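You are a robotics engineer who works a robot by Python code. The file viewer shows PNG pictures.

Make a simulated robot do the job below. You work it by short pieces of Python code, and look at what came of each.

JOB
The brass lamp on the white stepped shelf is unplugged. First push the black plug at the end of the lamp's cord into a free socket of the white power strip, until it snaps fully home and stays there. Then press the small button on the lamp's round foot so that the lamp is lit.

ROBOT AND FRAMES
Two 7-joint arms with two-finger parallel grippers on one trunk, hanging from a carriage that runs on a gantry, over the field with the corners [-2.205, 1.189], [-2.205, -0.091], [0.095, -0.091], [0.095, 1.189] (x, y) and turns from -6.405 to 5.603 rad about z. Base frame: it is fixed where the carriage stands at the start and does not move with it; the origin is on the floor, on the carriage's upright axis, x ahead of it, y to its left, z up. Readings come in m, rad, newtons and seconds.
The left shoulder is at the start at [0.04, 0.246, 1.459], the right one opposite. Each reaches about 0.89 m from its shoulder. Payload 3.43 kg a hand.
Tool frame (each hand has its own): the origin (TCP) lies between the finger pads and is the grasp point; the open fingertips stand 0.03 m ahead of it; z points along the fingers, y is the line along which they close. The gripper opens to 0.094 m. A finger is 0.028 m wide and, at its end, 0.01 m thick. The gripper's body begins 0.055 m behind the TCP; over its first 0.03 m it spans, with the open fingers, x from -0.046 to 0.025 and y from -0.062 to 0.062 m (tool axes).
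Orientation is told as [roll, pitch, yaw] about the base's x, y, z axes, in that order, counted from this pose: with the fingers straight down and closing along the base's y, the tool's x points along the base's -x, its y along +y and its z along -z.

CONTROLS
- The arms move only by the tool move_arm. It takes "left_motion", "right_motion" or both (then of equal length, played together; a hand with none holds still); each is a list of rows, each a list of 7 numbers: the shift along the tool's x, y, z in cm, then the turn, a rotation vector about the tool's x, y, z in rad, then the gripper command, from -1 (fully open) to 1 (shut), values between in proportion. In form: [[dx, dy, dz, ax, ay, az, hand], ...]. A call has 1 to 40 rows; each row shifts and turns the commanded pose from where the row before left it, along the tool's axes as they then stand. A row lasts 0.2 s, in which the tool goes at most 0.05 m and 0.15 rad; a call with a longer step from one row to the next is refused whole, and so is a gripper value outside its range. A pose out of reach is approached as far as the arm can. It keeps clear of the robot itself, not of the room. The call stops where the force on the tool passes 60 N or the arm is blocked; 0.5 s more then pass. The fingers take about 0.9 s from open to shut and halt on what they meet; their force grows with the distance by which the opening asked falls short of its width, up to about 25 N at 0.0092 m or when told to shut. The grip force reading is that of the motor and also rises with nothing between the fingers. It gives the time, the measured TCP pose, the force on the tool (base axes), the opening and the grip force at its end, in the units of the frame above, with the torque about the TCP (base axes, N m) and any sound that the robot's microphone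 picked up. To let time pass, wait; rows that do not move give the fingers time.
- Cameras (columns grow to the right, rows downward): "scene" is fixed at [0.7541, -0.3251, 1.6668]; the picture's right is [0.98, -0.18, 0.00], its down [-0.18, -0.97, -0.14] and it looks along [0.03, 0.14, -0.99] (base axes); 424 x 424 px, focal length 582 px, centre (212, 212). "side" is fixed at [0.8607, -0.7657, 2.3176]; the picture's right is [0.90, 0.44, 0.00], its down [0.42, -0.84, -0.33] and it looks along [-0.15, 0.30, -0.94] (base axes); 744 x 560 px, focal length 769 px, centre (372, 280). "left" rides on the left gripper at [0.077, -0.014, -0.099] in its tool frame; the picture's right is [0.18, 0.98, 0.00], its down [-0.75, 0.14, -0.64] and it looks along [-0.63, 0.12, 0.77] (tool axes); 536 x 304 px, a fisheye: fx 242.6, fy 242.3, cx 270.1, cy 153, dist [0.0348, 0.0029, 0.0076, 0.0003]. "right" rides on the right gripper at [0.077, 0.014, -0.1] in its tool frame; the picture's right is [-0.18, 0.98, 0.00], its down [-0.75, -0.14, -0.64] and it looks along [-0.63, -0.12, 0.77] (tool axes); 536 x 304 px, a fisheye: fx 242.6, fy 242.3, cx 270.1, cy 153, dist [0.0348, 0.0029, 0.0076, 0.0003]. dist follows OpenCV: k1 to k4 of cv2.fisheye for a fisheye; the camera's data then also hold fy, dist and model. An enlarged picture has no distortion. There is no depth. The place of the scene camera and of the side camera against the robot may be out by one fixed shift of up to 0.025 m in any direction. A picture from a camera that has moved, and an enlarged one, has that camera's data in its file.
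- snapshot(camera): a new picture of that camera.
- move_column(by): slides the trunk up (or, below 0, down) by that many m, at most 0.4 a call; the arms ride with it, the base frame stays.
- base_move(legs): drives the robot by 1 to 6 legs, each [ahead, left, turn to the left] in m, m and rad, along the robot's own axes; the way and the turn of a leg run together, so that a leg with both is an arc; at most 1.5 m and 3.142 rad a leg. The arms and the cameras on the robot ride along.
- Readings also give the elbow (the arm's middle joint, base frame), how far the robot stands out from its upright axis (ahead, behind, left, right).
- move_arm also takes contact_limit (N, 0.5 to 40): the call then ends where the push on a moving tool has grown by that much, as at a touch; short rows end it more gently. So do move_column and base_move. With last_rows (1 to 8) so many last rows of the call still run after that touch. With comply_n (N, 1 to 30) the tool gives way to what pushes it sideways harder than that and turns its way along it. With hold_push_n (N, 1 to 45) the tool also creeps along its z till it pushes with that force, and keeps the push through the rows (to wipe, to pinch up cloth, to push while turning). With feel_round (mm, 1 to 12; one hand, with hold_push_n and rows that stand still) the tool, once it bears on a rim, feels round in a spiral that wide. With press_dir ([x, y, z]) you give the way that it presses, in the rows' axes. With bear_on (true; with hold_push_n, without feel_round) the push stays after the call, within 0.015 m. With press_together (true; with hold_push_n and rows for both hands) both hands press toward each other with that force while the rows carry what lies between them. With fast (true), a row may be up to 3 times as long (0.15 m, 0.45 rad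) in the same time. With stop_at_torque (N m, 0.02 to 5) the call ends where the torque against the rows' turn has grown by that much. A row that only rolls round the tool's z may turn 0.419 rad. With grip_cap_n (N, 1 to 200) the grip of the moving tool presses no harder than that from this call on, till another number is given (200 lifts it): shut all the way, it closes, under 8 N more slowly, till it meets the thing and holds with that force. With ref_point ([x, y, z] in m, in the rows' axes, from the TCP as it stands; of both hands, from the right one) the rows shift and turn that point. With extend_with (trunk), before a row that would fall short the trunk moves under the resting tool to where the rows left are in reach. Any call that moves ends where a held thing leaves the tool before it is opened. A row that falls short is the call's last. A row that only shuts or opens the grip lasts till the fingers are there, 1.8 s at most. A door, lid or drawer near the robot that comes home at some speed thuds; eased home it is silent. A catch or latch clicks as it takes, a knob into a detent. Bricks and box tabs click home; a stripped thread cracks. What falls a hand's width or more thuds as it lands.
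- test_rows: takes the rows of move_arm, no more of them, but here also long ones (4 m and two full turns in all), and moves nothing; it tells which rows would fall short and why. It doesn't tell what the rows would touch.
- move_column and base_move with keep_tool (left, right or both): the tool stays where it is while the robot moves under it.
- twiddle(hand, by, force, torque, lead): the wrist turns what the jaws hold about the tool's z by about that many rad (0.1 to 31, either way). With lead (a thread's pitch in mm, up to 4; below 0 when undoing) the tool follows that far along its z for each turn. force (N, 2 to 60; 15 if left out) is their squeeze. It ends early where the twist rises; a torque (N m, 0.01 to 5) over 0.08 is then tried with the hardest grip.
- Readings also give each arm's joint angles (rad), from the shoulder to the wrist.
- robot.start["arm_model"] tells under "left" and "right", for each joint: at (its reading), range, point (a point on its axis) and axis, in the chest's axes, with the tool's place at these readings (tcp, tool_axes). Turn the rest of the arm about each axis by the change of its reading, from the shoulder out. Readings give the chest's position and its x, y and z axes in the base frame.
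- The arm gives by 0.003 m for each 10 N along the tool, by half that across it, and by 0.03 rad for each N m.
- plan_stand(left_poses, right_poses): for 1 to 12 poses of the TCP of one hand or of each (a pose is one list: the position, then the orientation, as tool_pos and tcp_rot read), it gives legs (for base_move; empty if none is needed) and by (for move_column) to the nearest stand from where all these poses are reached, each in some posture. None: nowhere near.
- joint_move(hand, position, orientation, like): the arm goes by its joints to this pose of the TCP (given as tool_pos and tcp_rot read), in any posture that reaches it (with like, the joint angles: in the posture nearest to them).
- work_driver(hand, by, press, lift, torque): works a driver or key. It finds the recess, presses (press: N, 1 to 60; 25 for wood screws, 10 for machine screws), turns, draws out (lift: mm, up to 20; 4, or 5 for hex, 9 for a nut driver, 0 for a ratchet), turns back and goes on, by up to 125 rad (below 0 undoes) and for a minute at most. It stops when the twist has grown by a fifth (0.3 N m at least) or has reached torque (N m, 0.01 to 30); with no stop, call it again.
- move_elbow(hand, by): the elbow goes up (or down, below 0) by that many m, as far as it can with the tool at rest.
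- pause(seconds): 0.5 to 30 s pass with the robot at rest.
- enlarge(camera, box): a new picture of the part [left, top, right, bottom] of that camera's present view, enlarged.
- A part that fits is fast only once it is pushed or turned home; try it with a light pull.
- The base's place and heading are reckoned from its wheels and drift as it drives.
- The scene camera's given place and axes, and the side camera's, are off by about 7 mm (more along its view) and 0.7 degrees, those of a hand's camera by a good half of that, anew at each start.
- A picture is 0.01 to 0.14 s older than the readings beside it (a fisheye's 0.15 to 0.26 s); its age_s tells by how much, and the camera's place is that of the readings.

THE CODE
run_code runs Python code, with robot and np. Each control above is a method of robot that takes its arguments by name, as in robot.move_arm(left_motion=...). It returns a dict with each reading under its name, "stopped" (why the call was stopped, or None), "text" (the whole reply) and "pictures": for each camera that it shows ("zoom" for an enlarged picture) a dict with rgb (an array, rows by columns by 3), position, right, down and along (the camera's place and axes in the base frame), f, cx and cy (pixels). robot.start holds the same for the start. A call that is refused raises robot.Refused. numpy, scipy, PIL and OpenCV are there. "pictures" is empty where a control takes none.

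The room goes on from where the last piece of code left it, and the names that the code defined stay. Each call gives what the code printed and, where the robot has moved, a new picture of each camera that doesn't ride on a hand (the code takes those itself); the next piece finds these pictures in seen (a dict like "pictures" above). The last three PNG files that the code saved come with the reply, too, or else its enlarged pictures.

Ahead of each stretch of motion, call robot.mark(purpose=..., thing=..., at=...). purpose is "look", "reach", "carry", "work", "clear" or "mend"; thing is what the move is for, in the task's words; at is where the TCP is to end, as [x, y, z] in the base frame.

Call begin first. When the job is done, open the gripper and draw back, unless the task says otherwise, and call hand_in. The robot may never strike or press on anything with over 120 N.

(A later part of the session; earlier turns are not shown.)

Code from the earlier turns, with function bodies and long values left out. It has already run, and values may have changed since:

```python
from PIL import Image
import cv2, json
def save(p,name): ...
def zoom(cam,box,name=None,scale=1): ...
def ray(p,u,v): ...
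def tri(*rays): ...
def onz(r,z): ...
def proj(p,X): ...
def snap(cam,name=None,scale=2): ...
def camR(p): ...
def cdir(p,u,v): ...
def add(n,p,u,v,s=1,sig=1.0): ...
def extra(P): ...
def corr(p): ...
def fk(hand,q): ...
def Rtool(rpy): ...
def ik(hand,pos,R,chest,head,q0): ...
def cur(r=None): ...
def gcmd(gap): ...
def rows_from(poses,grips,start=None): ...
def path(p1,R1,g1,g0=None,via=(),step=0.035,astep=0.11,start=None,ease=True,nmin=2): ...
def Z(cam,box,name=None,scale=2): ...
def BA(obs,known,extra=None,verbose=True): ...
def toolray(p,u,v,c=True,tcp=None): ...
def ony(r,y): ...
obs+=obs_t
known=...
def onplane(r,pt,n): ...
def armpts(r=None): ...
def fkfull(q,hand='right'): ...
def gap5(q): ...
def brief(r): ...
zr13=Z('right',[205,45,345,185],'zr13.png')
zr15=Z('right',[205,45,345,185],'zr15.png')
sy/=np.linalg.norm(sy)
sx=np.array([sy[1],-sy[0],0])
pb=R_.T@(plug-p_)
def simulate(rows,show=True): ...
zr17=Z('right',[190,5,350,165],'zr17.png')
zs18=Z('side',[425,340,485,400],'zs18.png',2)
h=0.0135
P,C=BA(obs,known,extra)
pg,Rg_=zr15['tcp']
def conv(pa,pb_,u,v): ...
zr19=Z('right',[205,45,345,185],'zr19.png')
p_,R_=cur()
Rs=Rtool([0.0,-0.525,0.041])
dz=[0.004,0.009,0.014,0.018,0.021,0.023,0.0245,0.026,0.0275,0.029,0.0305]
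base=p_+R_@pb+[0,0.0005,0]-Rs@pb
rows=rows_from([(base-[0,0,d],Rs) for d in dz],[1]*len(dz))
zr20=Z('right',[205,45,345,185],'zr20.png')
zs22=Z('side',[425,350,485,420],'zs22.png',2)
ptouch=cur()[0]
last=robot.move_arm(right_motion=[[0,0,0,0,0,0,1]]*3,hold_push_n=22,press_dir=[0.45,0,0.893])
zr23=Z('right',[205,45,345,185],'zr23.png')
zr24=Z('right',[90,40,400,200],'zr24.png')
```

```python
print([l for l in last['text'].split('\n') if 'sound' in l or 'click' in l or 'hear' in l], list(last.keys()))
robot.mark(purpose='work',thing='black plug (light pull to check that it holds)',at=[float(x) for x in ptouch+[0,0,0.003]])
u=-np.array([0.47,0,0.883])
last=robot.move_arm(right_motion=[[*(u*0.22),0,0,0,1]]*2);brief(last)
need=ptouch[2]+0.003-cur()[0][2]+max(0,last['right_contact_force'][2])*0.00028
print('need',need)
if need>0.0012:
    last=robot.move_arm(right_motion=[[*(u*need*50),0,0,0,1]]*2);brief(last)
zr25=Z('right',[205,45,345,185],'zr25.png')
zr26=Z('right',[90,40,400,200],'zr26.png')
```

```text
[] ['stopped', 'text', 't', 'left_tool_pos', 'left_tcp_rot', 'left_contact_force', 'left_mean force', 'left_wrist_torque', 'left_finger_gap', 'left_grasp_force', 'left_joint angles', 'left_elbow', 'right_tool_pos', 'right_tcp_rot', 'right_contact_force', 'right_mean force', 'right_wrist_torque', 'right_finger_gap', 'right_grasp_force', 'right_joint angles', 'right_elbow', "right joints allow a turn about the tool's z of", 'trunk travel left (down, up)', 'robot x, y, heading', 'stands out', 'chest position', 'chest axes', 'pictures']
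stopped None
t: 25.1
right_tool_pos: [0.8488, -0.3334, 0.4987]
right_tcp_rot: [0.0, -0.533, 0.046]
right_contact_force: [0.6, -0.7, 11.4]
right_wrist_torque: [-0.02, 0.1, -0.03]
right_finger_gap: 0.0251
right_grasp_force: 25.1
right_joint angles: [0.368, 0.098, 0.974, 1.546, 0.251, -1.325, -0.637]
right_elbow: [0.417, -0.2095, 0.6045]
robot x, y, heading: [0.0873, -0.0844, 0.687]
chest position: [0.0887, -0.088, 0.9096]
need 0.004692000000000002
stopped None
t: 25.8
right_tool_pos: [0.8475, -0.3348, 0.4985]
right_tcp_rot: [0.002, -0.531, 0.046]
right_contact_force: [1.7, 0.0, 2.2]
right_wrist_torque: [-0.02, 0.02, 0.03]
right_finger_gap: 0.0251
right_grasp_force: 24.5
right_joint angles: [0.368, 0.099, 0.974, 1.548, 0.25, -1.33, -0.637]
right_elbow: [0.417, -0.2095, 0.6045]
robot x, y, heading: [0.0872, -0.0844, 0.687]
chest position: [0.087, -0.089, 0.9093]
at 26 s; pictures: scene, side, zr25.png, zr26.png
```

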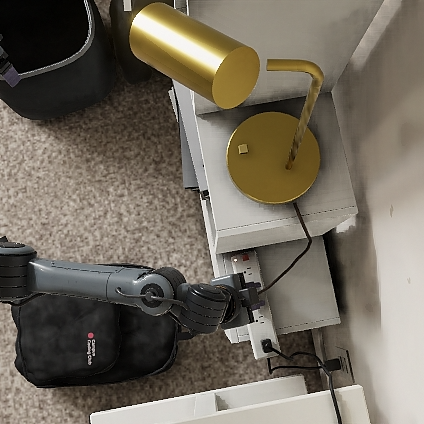

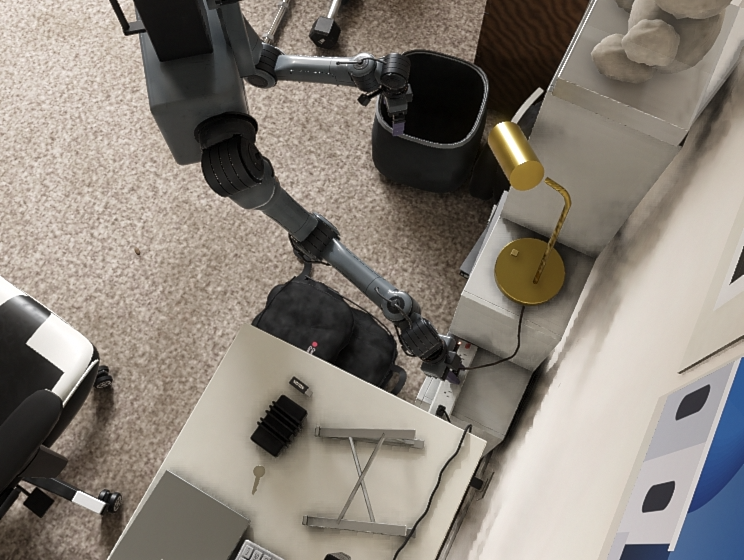

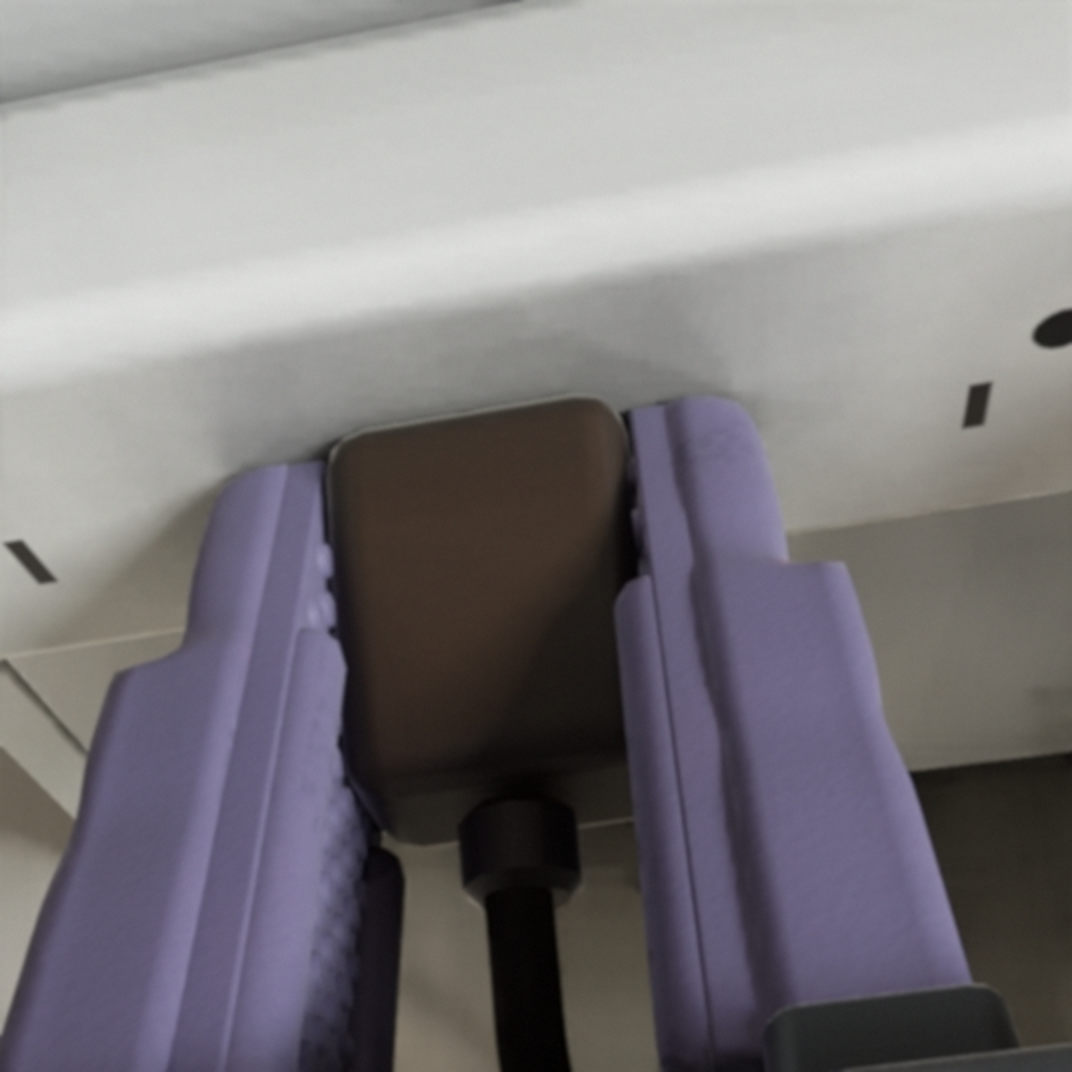

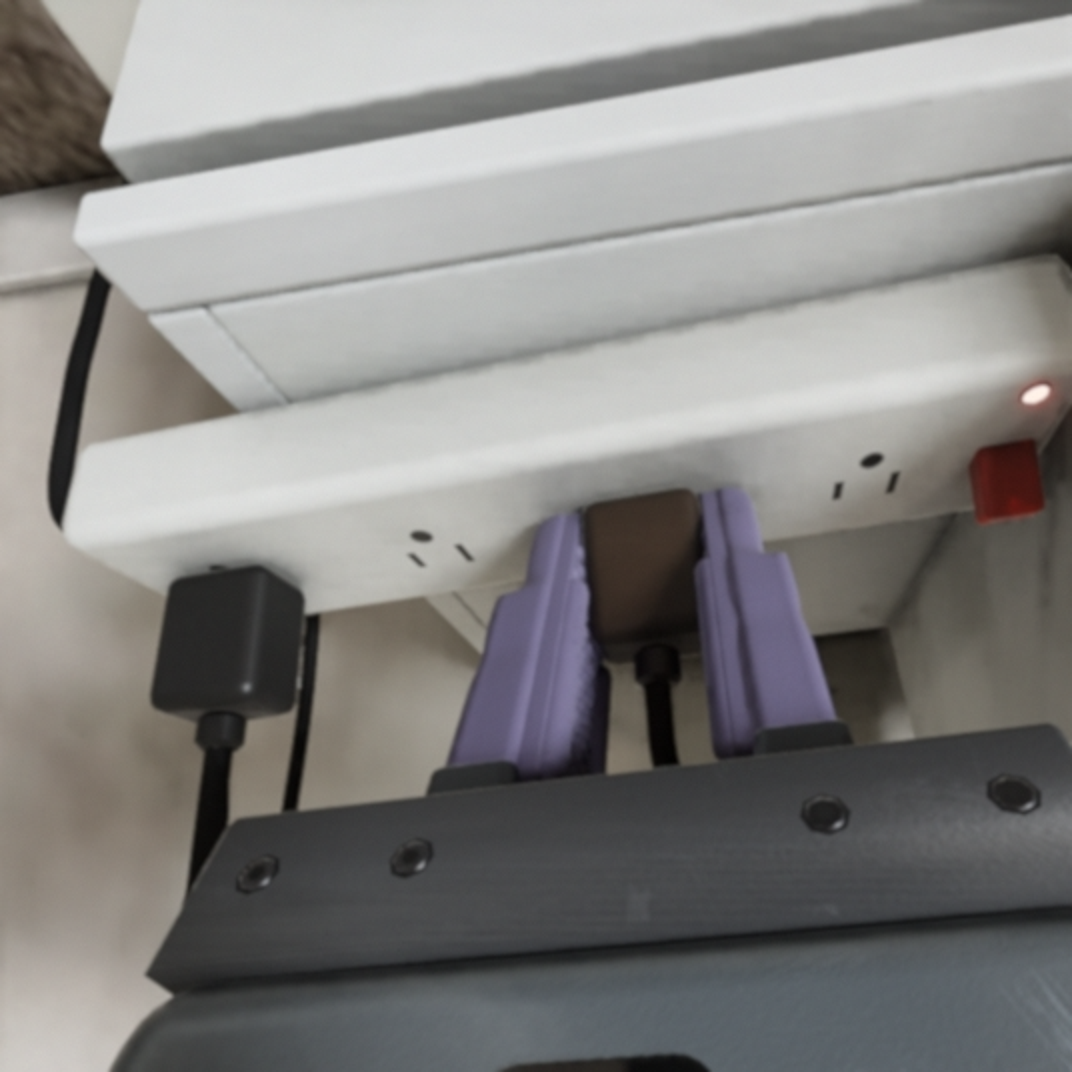

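```python
u=cur()[1].T@np.array([0,0,1.])
last=robot.move_arm(right_motion=[[*(u*0.3),0,0,0,1]]*2);brief(last)
zr27=Z('right',[205,45,345,185],'zr27.png')
zr28=Z('right',[90,40,400,200],'zr28.png')
```

```text
stopped None
t: 26.4
right_tool_pos: [0.8474, -0.3344, 0.5036]
right_tcp_rot: [0.003, -0.529, 0.043]
right_contact_force: [-0.3, 0.3, -0.5]
right_wrist_torque: [0.0, 0.0, -0.02]
right_finger_gap: 0.0251
right_grasp_force: 25.7
right_joint angles: [0.367, 0.103, 0.967, 1.557, 0.255, -1.346, -0.634]
right_elbow: [0.4214, -0.2104, 0.6028]
robot x, y, heading: [0.0872, -0.0844, 0.687]
chest position: [0.0867, -0.0889, 0.9094]
at 26 s; pictures: scene, side, zr27.png, zr28.png
```

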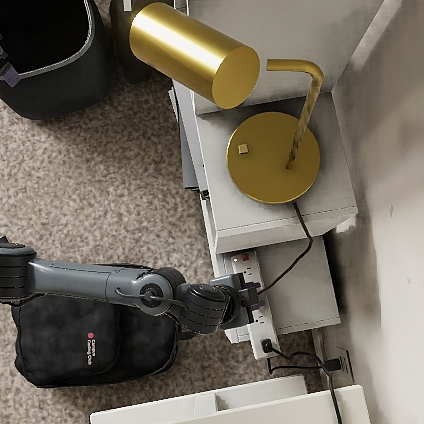

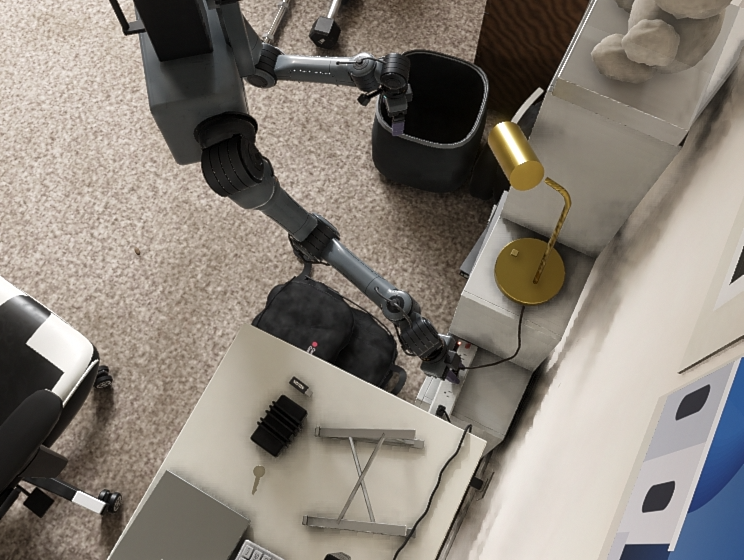

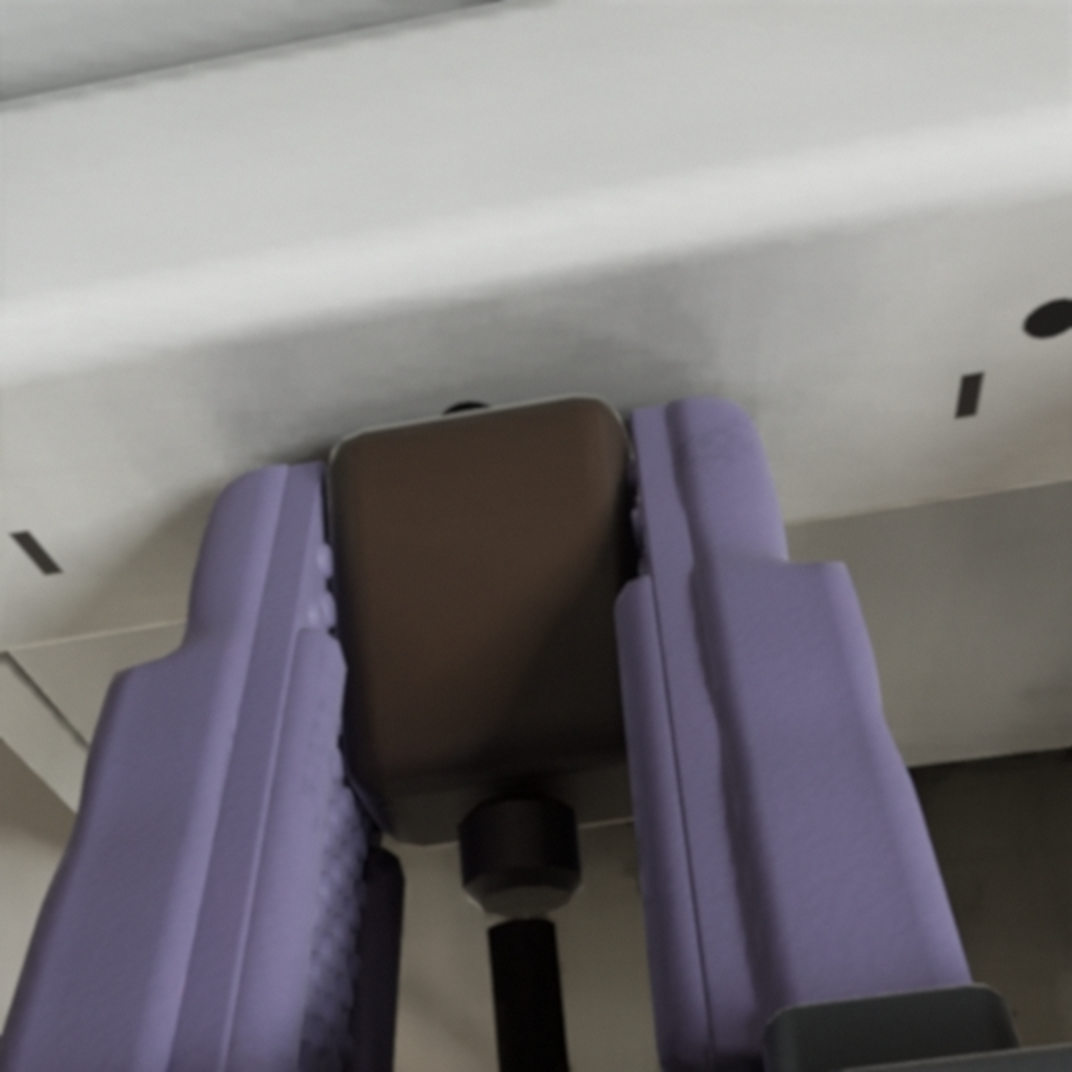

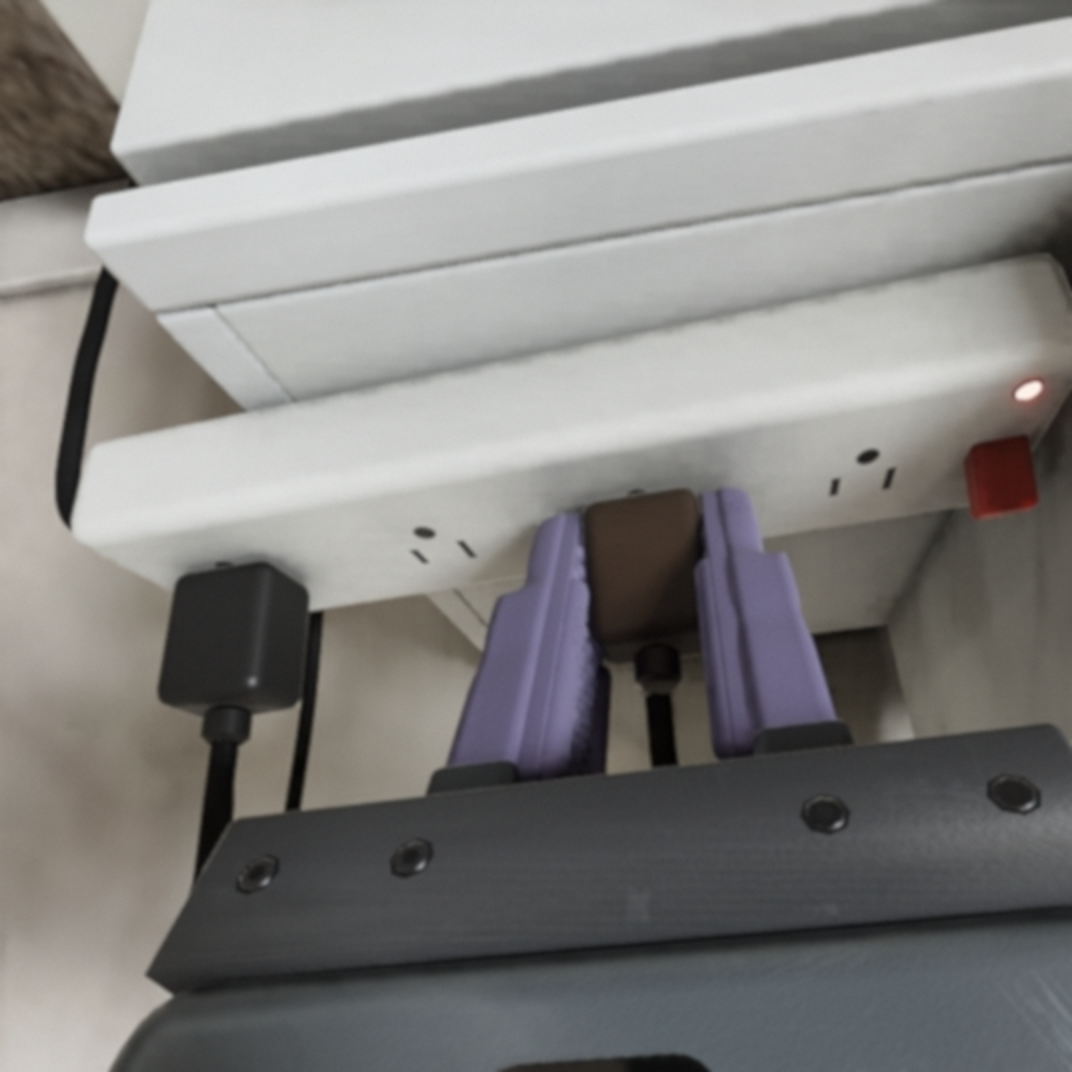

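```python
last=robot.pause(seconds=0.5);brief(last)
zr27=Z('right',[205,45,345,185],'zr27.png')
zr28=Z('right',[90,40,400,200],'zr28.png')
zs29=Z('side',[425,350,485,420],'zs29.png',2)
```

```text
stopped None
t: 26.9
right_tool_pos: [0.8475, -0.3344, 0.5035]
right_tcp_rot: [0.005, -0.528, 0.047]
right_contact_force: [-0.4, -0.2, -1.2]
right_mean force: [-0.24, -0.3, -1.06]
right_wrist_torque: [0.0, 0.01, -0.01]
right_finger_gap: 0.0251
right_grasp_force: 25.0
right_joint angles: [0.367, 0.103, 0.967, 1.555, 0.255, -1.344, -0.634]
right_elbow: [0.4214, -0.2104, 0.6028]
robot x, y, heading: [0.0872, -0.0844, 0.687]
chest position: [0.0867, -0.0889, 0.9094]
at 27 s; pictures: scene, side, zr27.png, zr28.png, zs29.png
```

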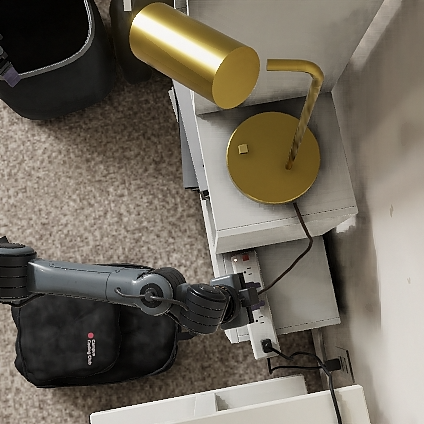

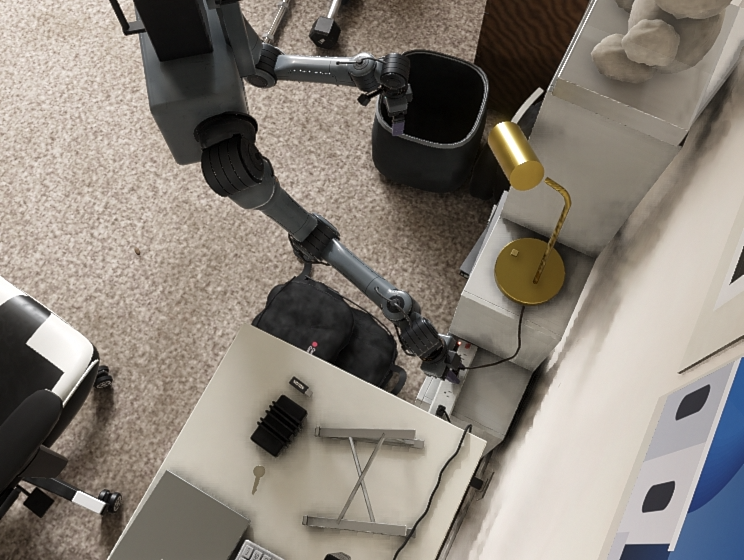

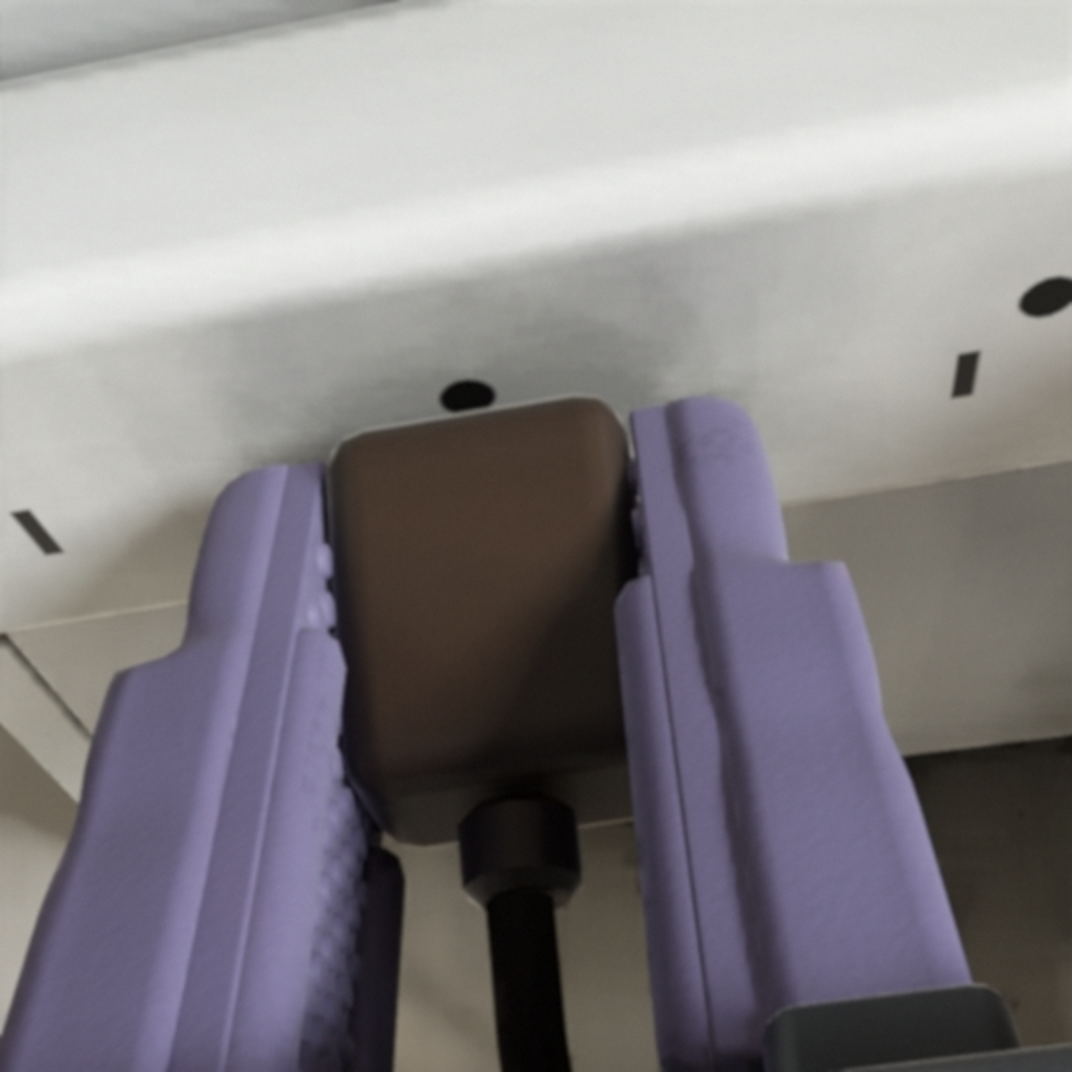

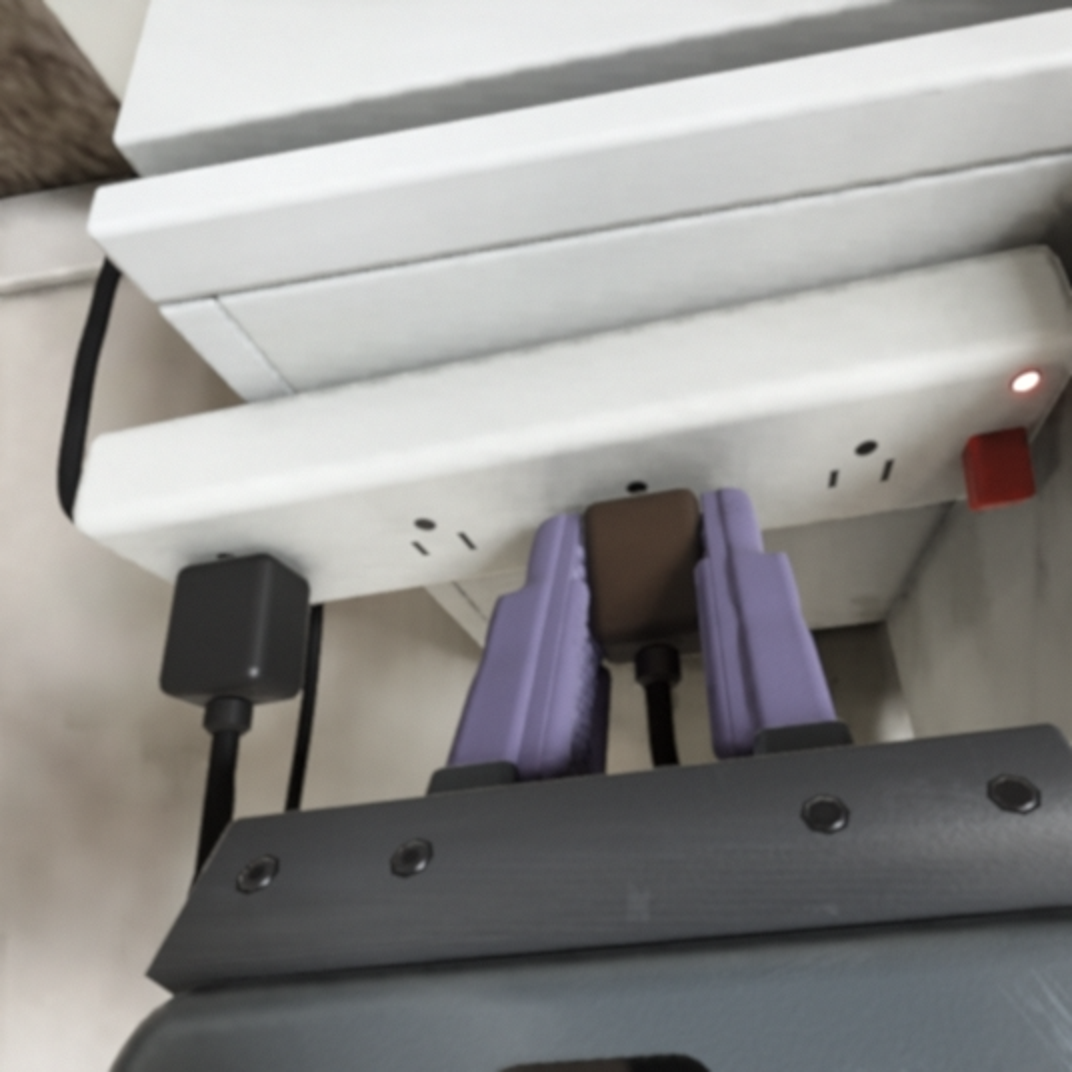

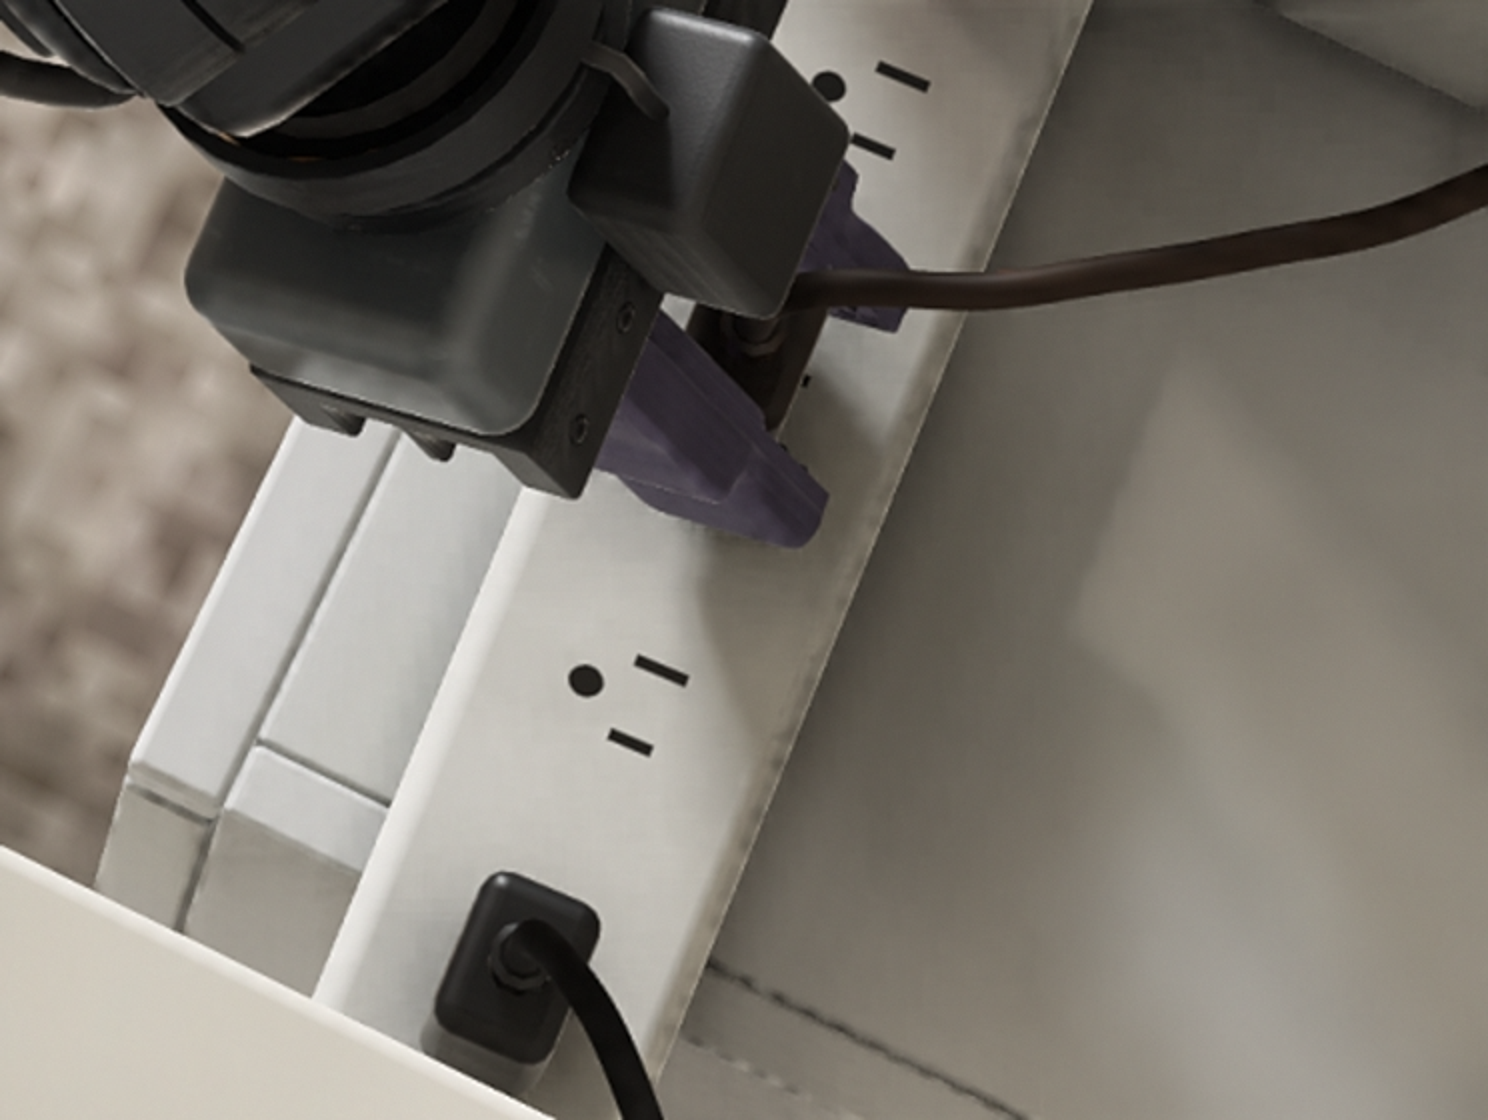

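```python
def crop(z,box,s=4,lo=None,hi=None):
    im=np.asarray(z['rgb']).astype(float)[box[1]:box[3],box[0]:box[2]]
    lo_=np.percentile(im,2) if lo is None else lo;hi_=np.percentile(im,98) if hi is None else hi
    im=np.clip((im-lo_)/(hi_-lo_),0,1)*255
    return cv2.resize(im.astype('uint8'),None,fx=s,fy=s,interpolation=cv2.INTER_CUBIC)
Image.fromarray(np.hstack([crop(zs22,[270,190,450,390]),crop(zs29,[270,190,450,390])])).save('a.png')
Image.fromarray(np.vstack([crop(z,[60,170,420,280],3) for z in (zr15,zr20,zr23,zr27)])).save('b.png')
# plug's shift in the fingers
def g(z): return cv2.cvtColor(np.asarray(z['rgb']).astype('uint8'),cv2.COLOR_RGB2GRAY).astype(float)
for n,z in (('grasp',zr15),('hover',zr19),('touch',zr20),('press',zr23),('unload',zr25),('lift',zr27)):
    im=g(z);out=[]
    for (c0,c1,r0,r1) in [(205,215,412,432),(298,308,402,422),(270,274,192,212)]:
        pr=im[r0:r1,c0:c1].mean(1);d=np.abs(np.diff(pr))**2;out.append(round(r0+(d*np.arange(len(d))).sum()/d.sum(),2))
    print(n,out)
for z in (zs22,zs29):
    p_,R_=z['tcp'];print([(proj(corr(z),p_+R_@[x,y,0.0295])-[270,190])*4 for x,y in[(0.014,-0.0135),(0.014,-0.022),(-0.014,-0.0135)]])
```

```text
grasp [np.float64(421.74), np.float64(409.47), np.float64(199.72)]
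hover [np.float64(421.79), np.float64(409.58), np.float64(200.21)]
touch [np.float64(421.53), np.float64(410.36), np.float64(200.04)]
press [np.float64(421.54), np.float64(410.21), np.float64(200.1)]
unload [np.float64(421.56), np.float64(410.25), np.float64(200.09)]
lift [np.float64(421.67), np.float64(409.85), np.float64(200.27)]
[array([257.8659, 160.1431]), array([217.3835, 261.3373]), array([573.1506, 244.4424])]
[array([267.4567, 149.4801]), array([226.9874, 251.1138]), array([584.1437, 234.2402])]
at 27 s; pictures: a.png, b.png
```

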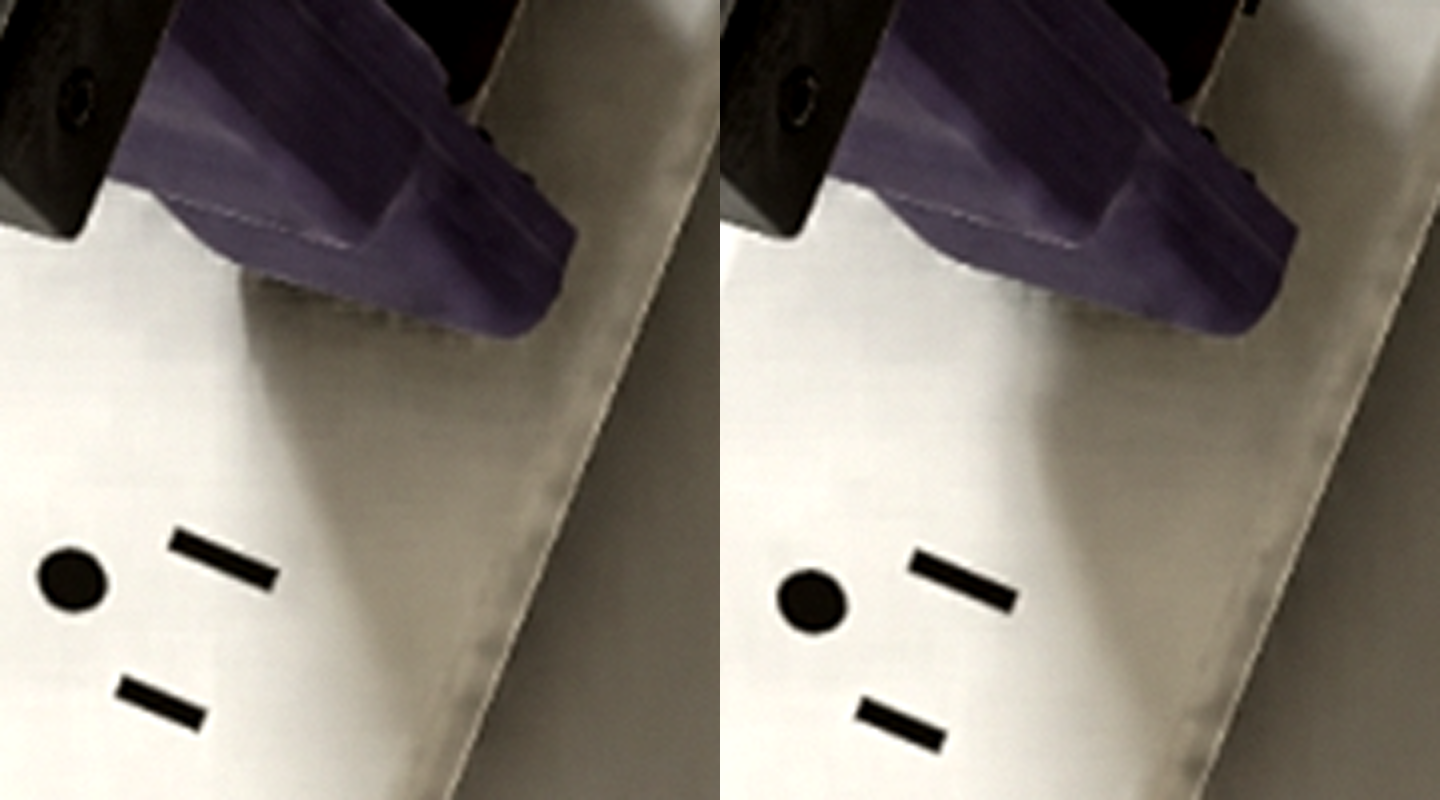

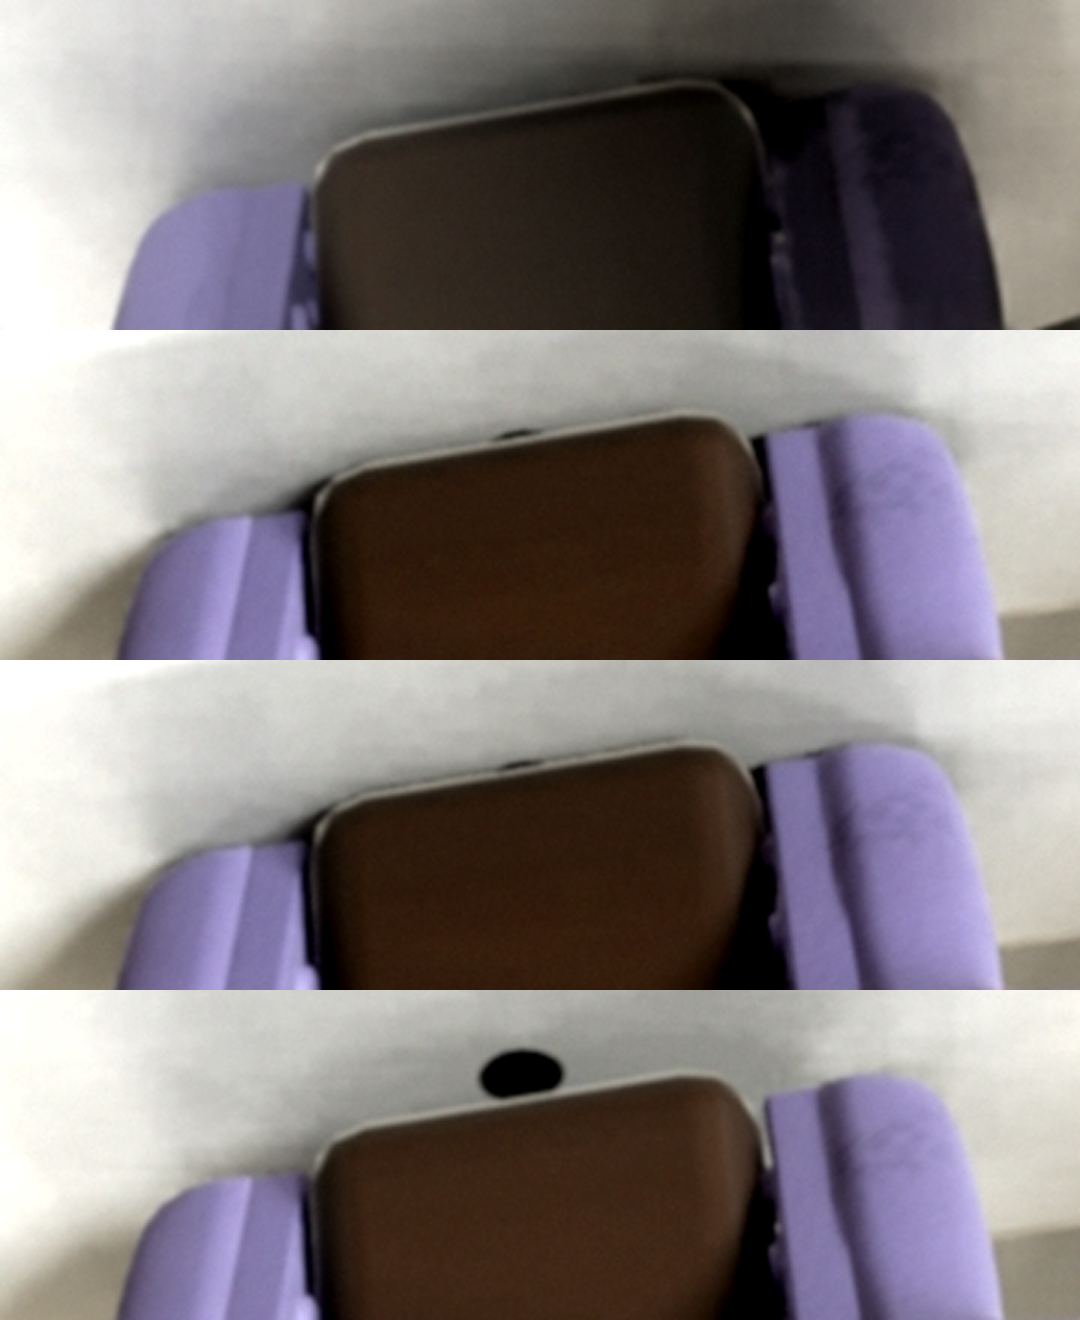

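```python
from scipy import ndimage as ndi
def rectify(z,origin,ex,ey,xr,yr,res=0.0001):
    c=corr(z);xs=np.arange(xr[0],xr[1],res);ys=np.arange(yr[1],yr[0],-res)
    X=origin+xs[None,:,None]*ex+ys[:,None,None]*ey-c['position']
    u=c['cx']+c['f']*(X@c['right'])/(X@c['along'])-0.5;v=c['cy']+c['f']*(X@c['down'])/(X@c['along'])-0.5
    return cv2.remap(np.asarray(z['rgb']).astype('uint8'),u.astype('float32'),v.astype('float32'),cv2.INTER_CUBIC)
ims=[]
for z,g1uv,g3uv in ((zs22,(818,76),(576,670)),(zs29,(828.5,86),(586,680.5))):
    A1=onz(ray(corr(z),g1uv[0]/2,g1uv[1]/2),0.4635);A3=onz(ray(corr(z),g3uv[0]/2,g3uv[1]/2),0.4635)
    ey=(A1-A3)/np.linalg.norm(A1-A3);ex=np.array([ey[1],-ey[0],0]);o=(A1+A3)/2+0.006*ex;print(o,np.arctan2(ex[1],ex[0]),np.linalg.norm(A1-A3))
    lift=0 if z is zs22 else 0.0045
    for oo in (o+[0,0,0.032+lift],o-(A1-A3)+[0,0,0.032]):
        im=rectify(z,oo,ex,ey,(-0.018,0.018),(-0.025,0.025));im=((im/255.)**0.5*255).astype('uint8').copy()
        im[::6,180]=[255,0,0];im[250,::6]=[255,0,0];im[::6,85]=[0,255,0];im[::6,275]=[0,255,0];ims.append(im)
Image.fromarray(np.hstack(ims)).save('a.png')
ims=[]
for z,z2_,g1uv,g3uv in ((zr24,zr23,(873.5,459),(421.5,535)),(zr28,zr27,(866,448),(425.5,524.5))):
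    A1=onz(ray(corr(z),g1uv[0]/2,g1uv[1]/2),0.4635);A3=onz(ray(corr(z),g3uv[0]/2,g3uv[1]/2),0.4635)
    cpos=corr(z)['position'];k=0.1010/np.linalg.norm(A1-A3);A1=cpos+k*(A1-cpos);A3=cpos+k*(A3-cpos)
    ey=(A1-A3)/np.linalg.norm(A1-A3);ex=np.array([ey[1],-ey[0],0]);o=(A1+A3)/2+0.006*ex
    E=[onz(ray(corr(z2_),u/2,v/2),0.468) for u,v in((372,427),(565,397))];d=E[1]-E[0]
    print('seat',o,'strip yaw',np.arctan2(ex[1],ex[0]),'plug yaw',np.arctan2(-d[0],d[1]),'tcp',z['tcp'][0])
    dx=-0.0012 if z is zr24 else -0.0032
    for oo in (o+dx*ex,o-(A1-A3)):
        im=rectify(z,oo,ey,np.array([0,0,1.]),(-0.018,0.018),(-0.012,0.055));im=((im/255.)**0.6*255).astype('uint8').copy()
        im[::6,180]=[255,0,0];im[550,::6]=[255,0,0];im[120,::6]=[255,0,0];im[200,::6]=[255,0,0];ims.append(im)
Image.fromarray(np.hstack(ims)).save('b.png')
```

```text
[ 0.8549 -0.332   0.4635] 0.04205071472131896 0.10077070029179724
[ 0.857  -0.3328  0.4635] 0.041311914265359684 0.10083082711454225
seat [ 0.8563 -0.3333  0.4654] strip yaw 0.03127981234285652 plug yaw 0.008319863033898133 tcp [ 0.8487 -0.3334  0.4987]
seat [ 0.8564 -0.3334  0.4651] strip yaw 0.034683280239091833 plug yaw 0.0056979768087058805 tcp [ 0.8475 -0.3344  0.5035]
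at 27 s; pictures: a.png, b.png
```

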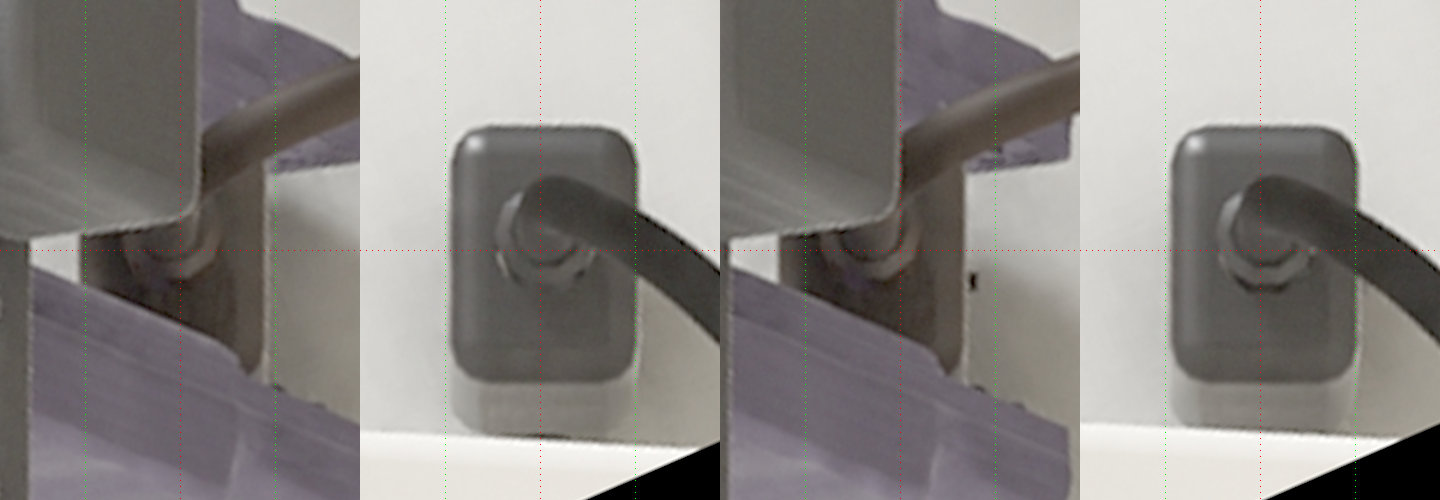

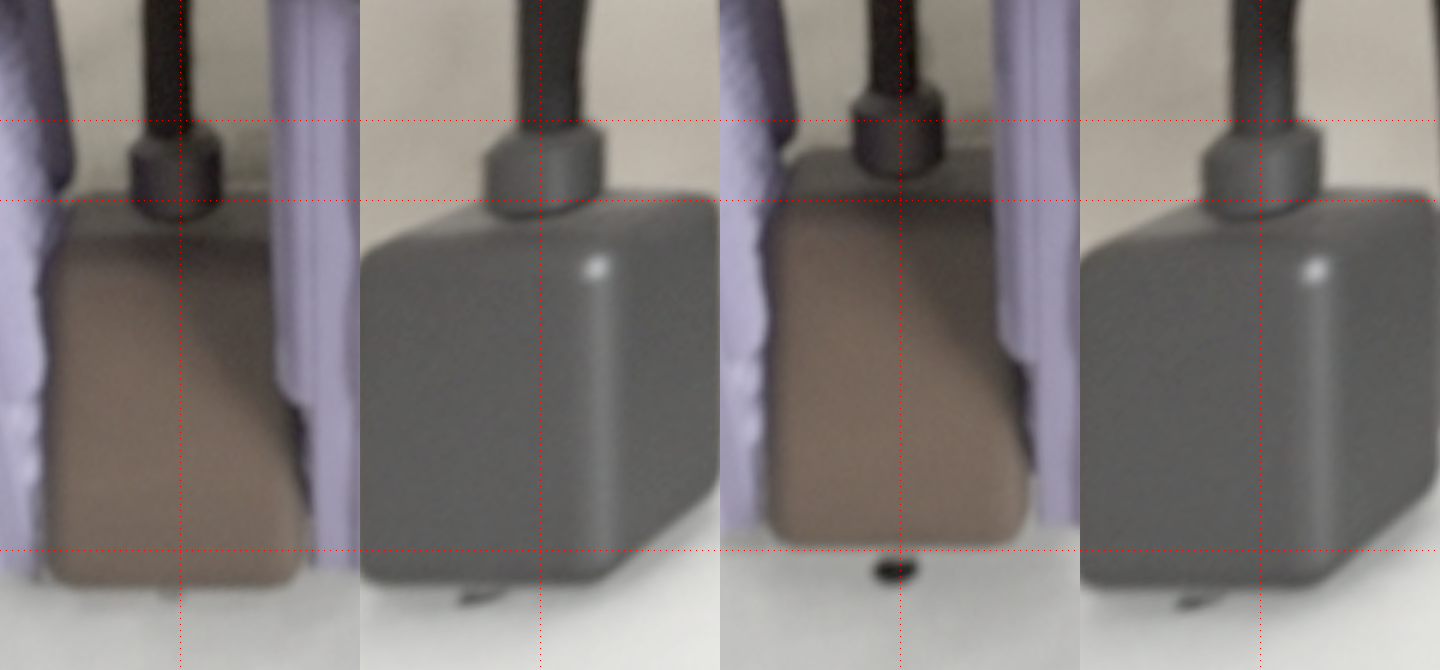

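```python
import time
def align_pic():
    z=Z('side',[425,350,485,420]);im0=g(z)
    def cen(u,v,r=14):
        for _ in range(2):
            u0,v0=int(u),int(v);w=np.clip(90-im0[v0-r:v0+r,u0-r:u0+r],0,None);yy,xx=np.mgrid[v0-r:v0+r,u0-r:u0+r]
            u,v=(w*xx).sum()/w.sum()+.5,(w*yy).sum()/w.sum()+.5
        return u,v
    A3=onz(ray(corr(z),*cen(293,340)),0.4635);ey=np.array([-0.0415,0.99914,0]);ex=np.array([ey[1],-ey[0],0]);o=A3+0.0504*ey+0.006*ex;print('seat',o)
    ims=[]
    for oo in (o+[0,0,0.032+cur()[0][2]-0.4987],o-0.1008*ey+[0,0,0.032]):
        im=rectify(z,oo,ex,ey,(-0.018,0.018),(-0.025,0.025));im=((im/255.)**0.5*255).astype('uint8').copy()
        im[::6,180]=[255,0,0];im[250,::6]=[255,0,0];im[::6,90]=[0,255,0];im[::6,278]=[0,255,0];ims.append(im)
    zz=Z('right',[205,45,345,185]);ims.append(cv2.resize(np.asarray(zz['rgb']).astype('uint8'),(500,500)))
    Image.fromarray(np.hstack(ims)).save('al.png');return z,zz
p_,R_=cur();d=R_.T@(0.0031*sx-0.0002*sy+[0,0,-0.0025])*100
robot.mark(purpose='work',thing='black plug into a free socket of the white power strip',at=[0.8506,-0.3345,0.4985])
last=robot.move_arm(right_motion=[[*(d/2),0,0,0,1]]*2+[[0,0,0,0,0,0,1]]);brief(last)
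_=align_pic()
```

```text
stopped None
t: 27.6
right_tool_pos: [0.8503, -0.3344, 0.4997]
right_tcp_rot: [0.004, -0.526, 0.046]
right_contact_force: [0.3, -0.8, -1.5]
right_wrist_torque: [0.01, 0.03, -0.02]
right_finger_gap: 0.0251
right_grasp_force: 25.0
right_joint angles: [0.375, 0.108, 0.969, 1.536, 0.253, -1.333, -0.632]
right_elbow: [0.4236, -0.2122, 0.6077]
robot x, y, heading: [0.0873, -0.0844, 0.687]
chest position: [0.0868, -0.0889, 0.9094]
seat [ 0.857  -0.3329  0.4635]
at 28 s; pictures: scene, side, al.png
```

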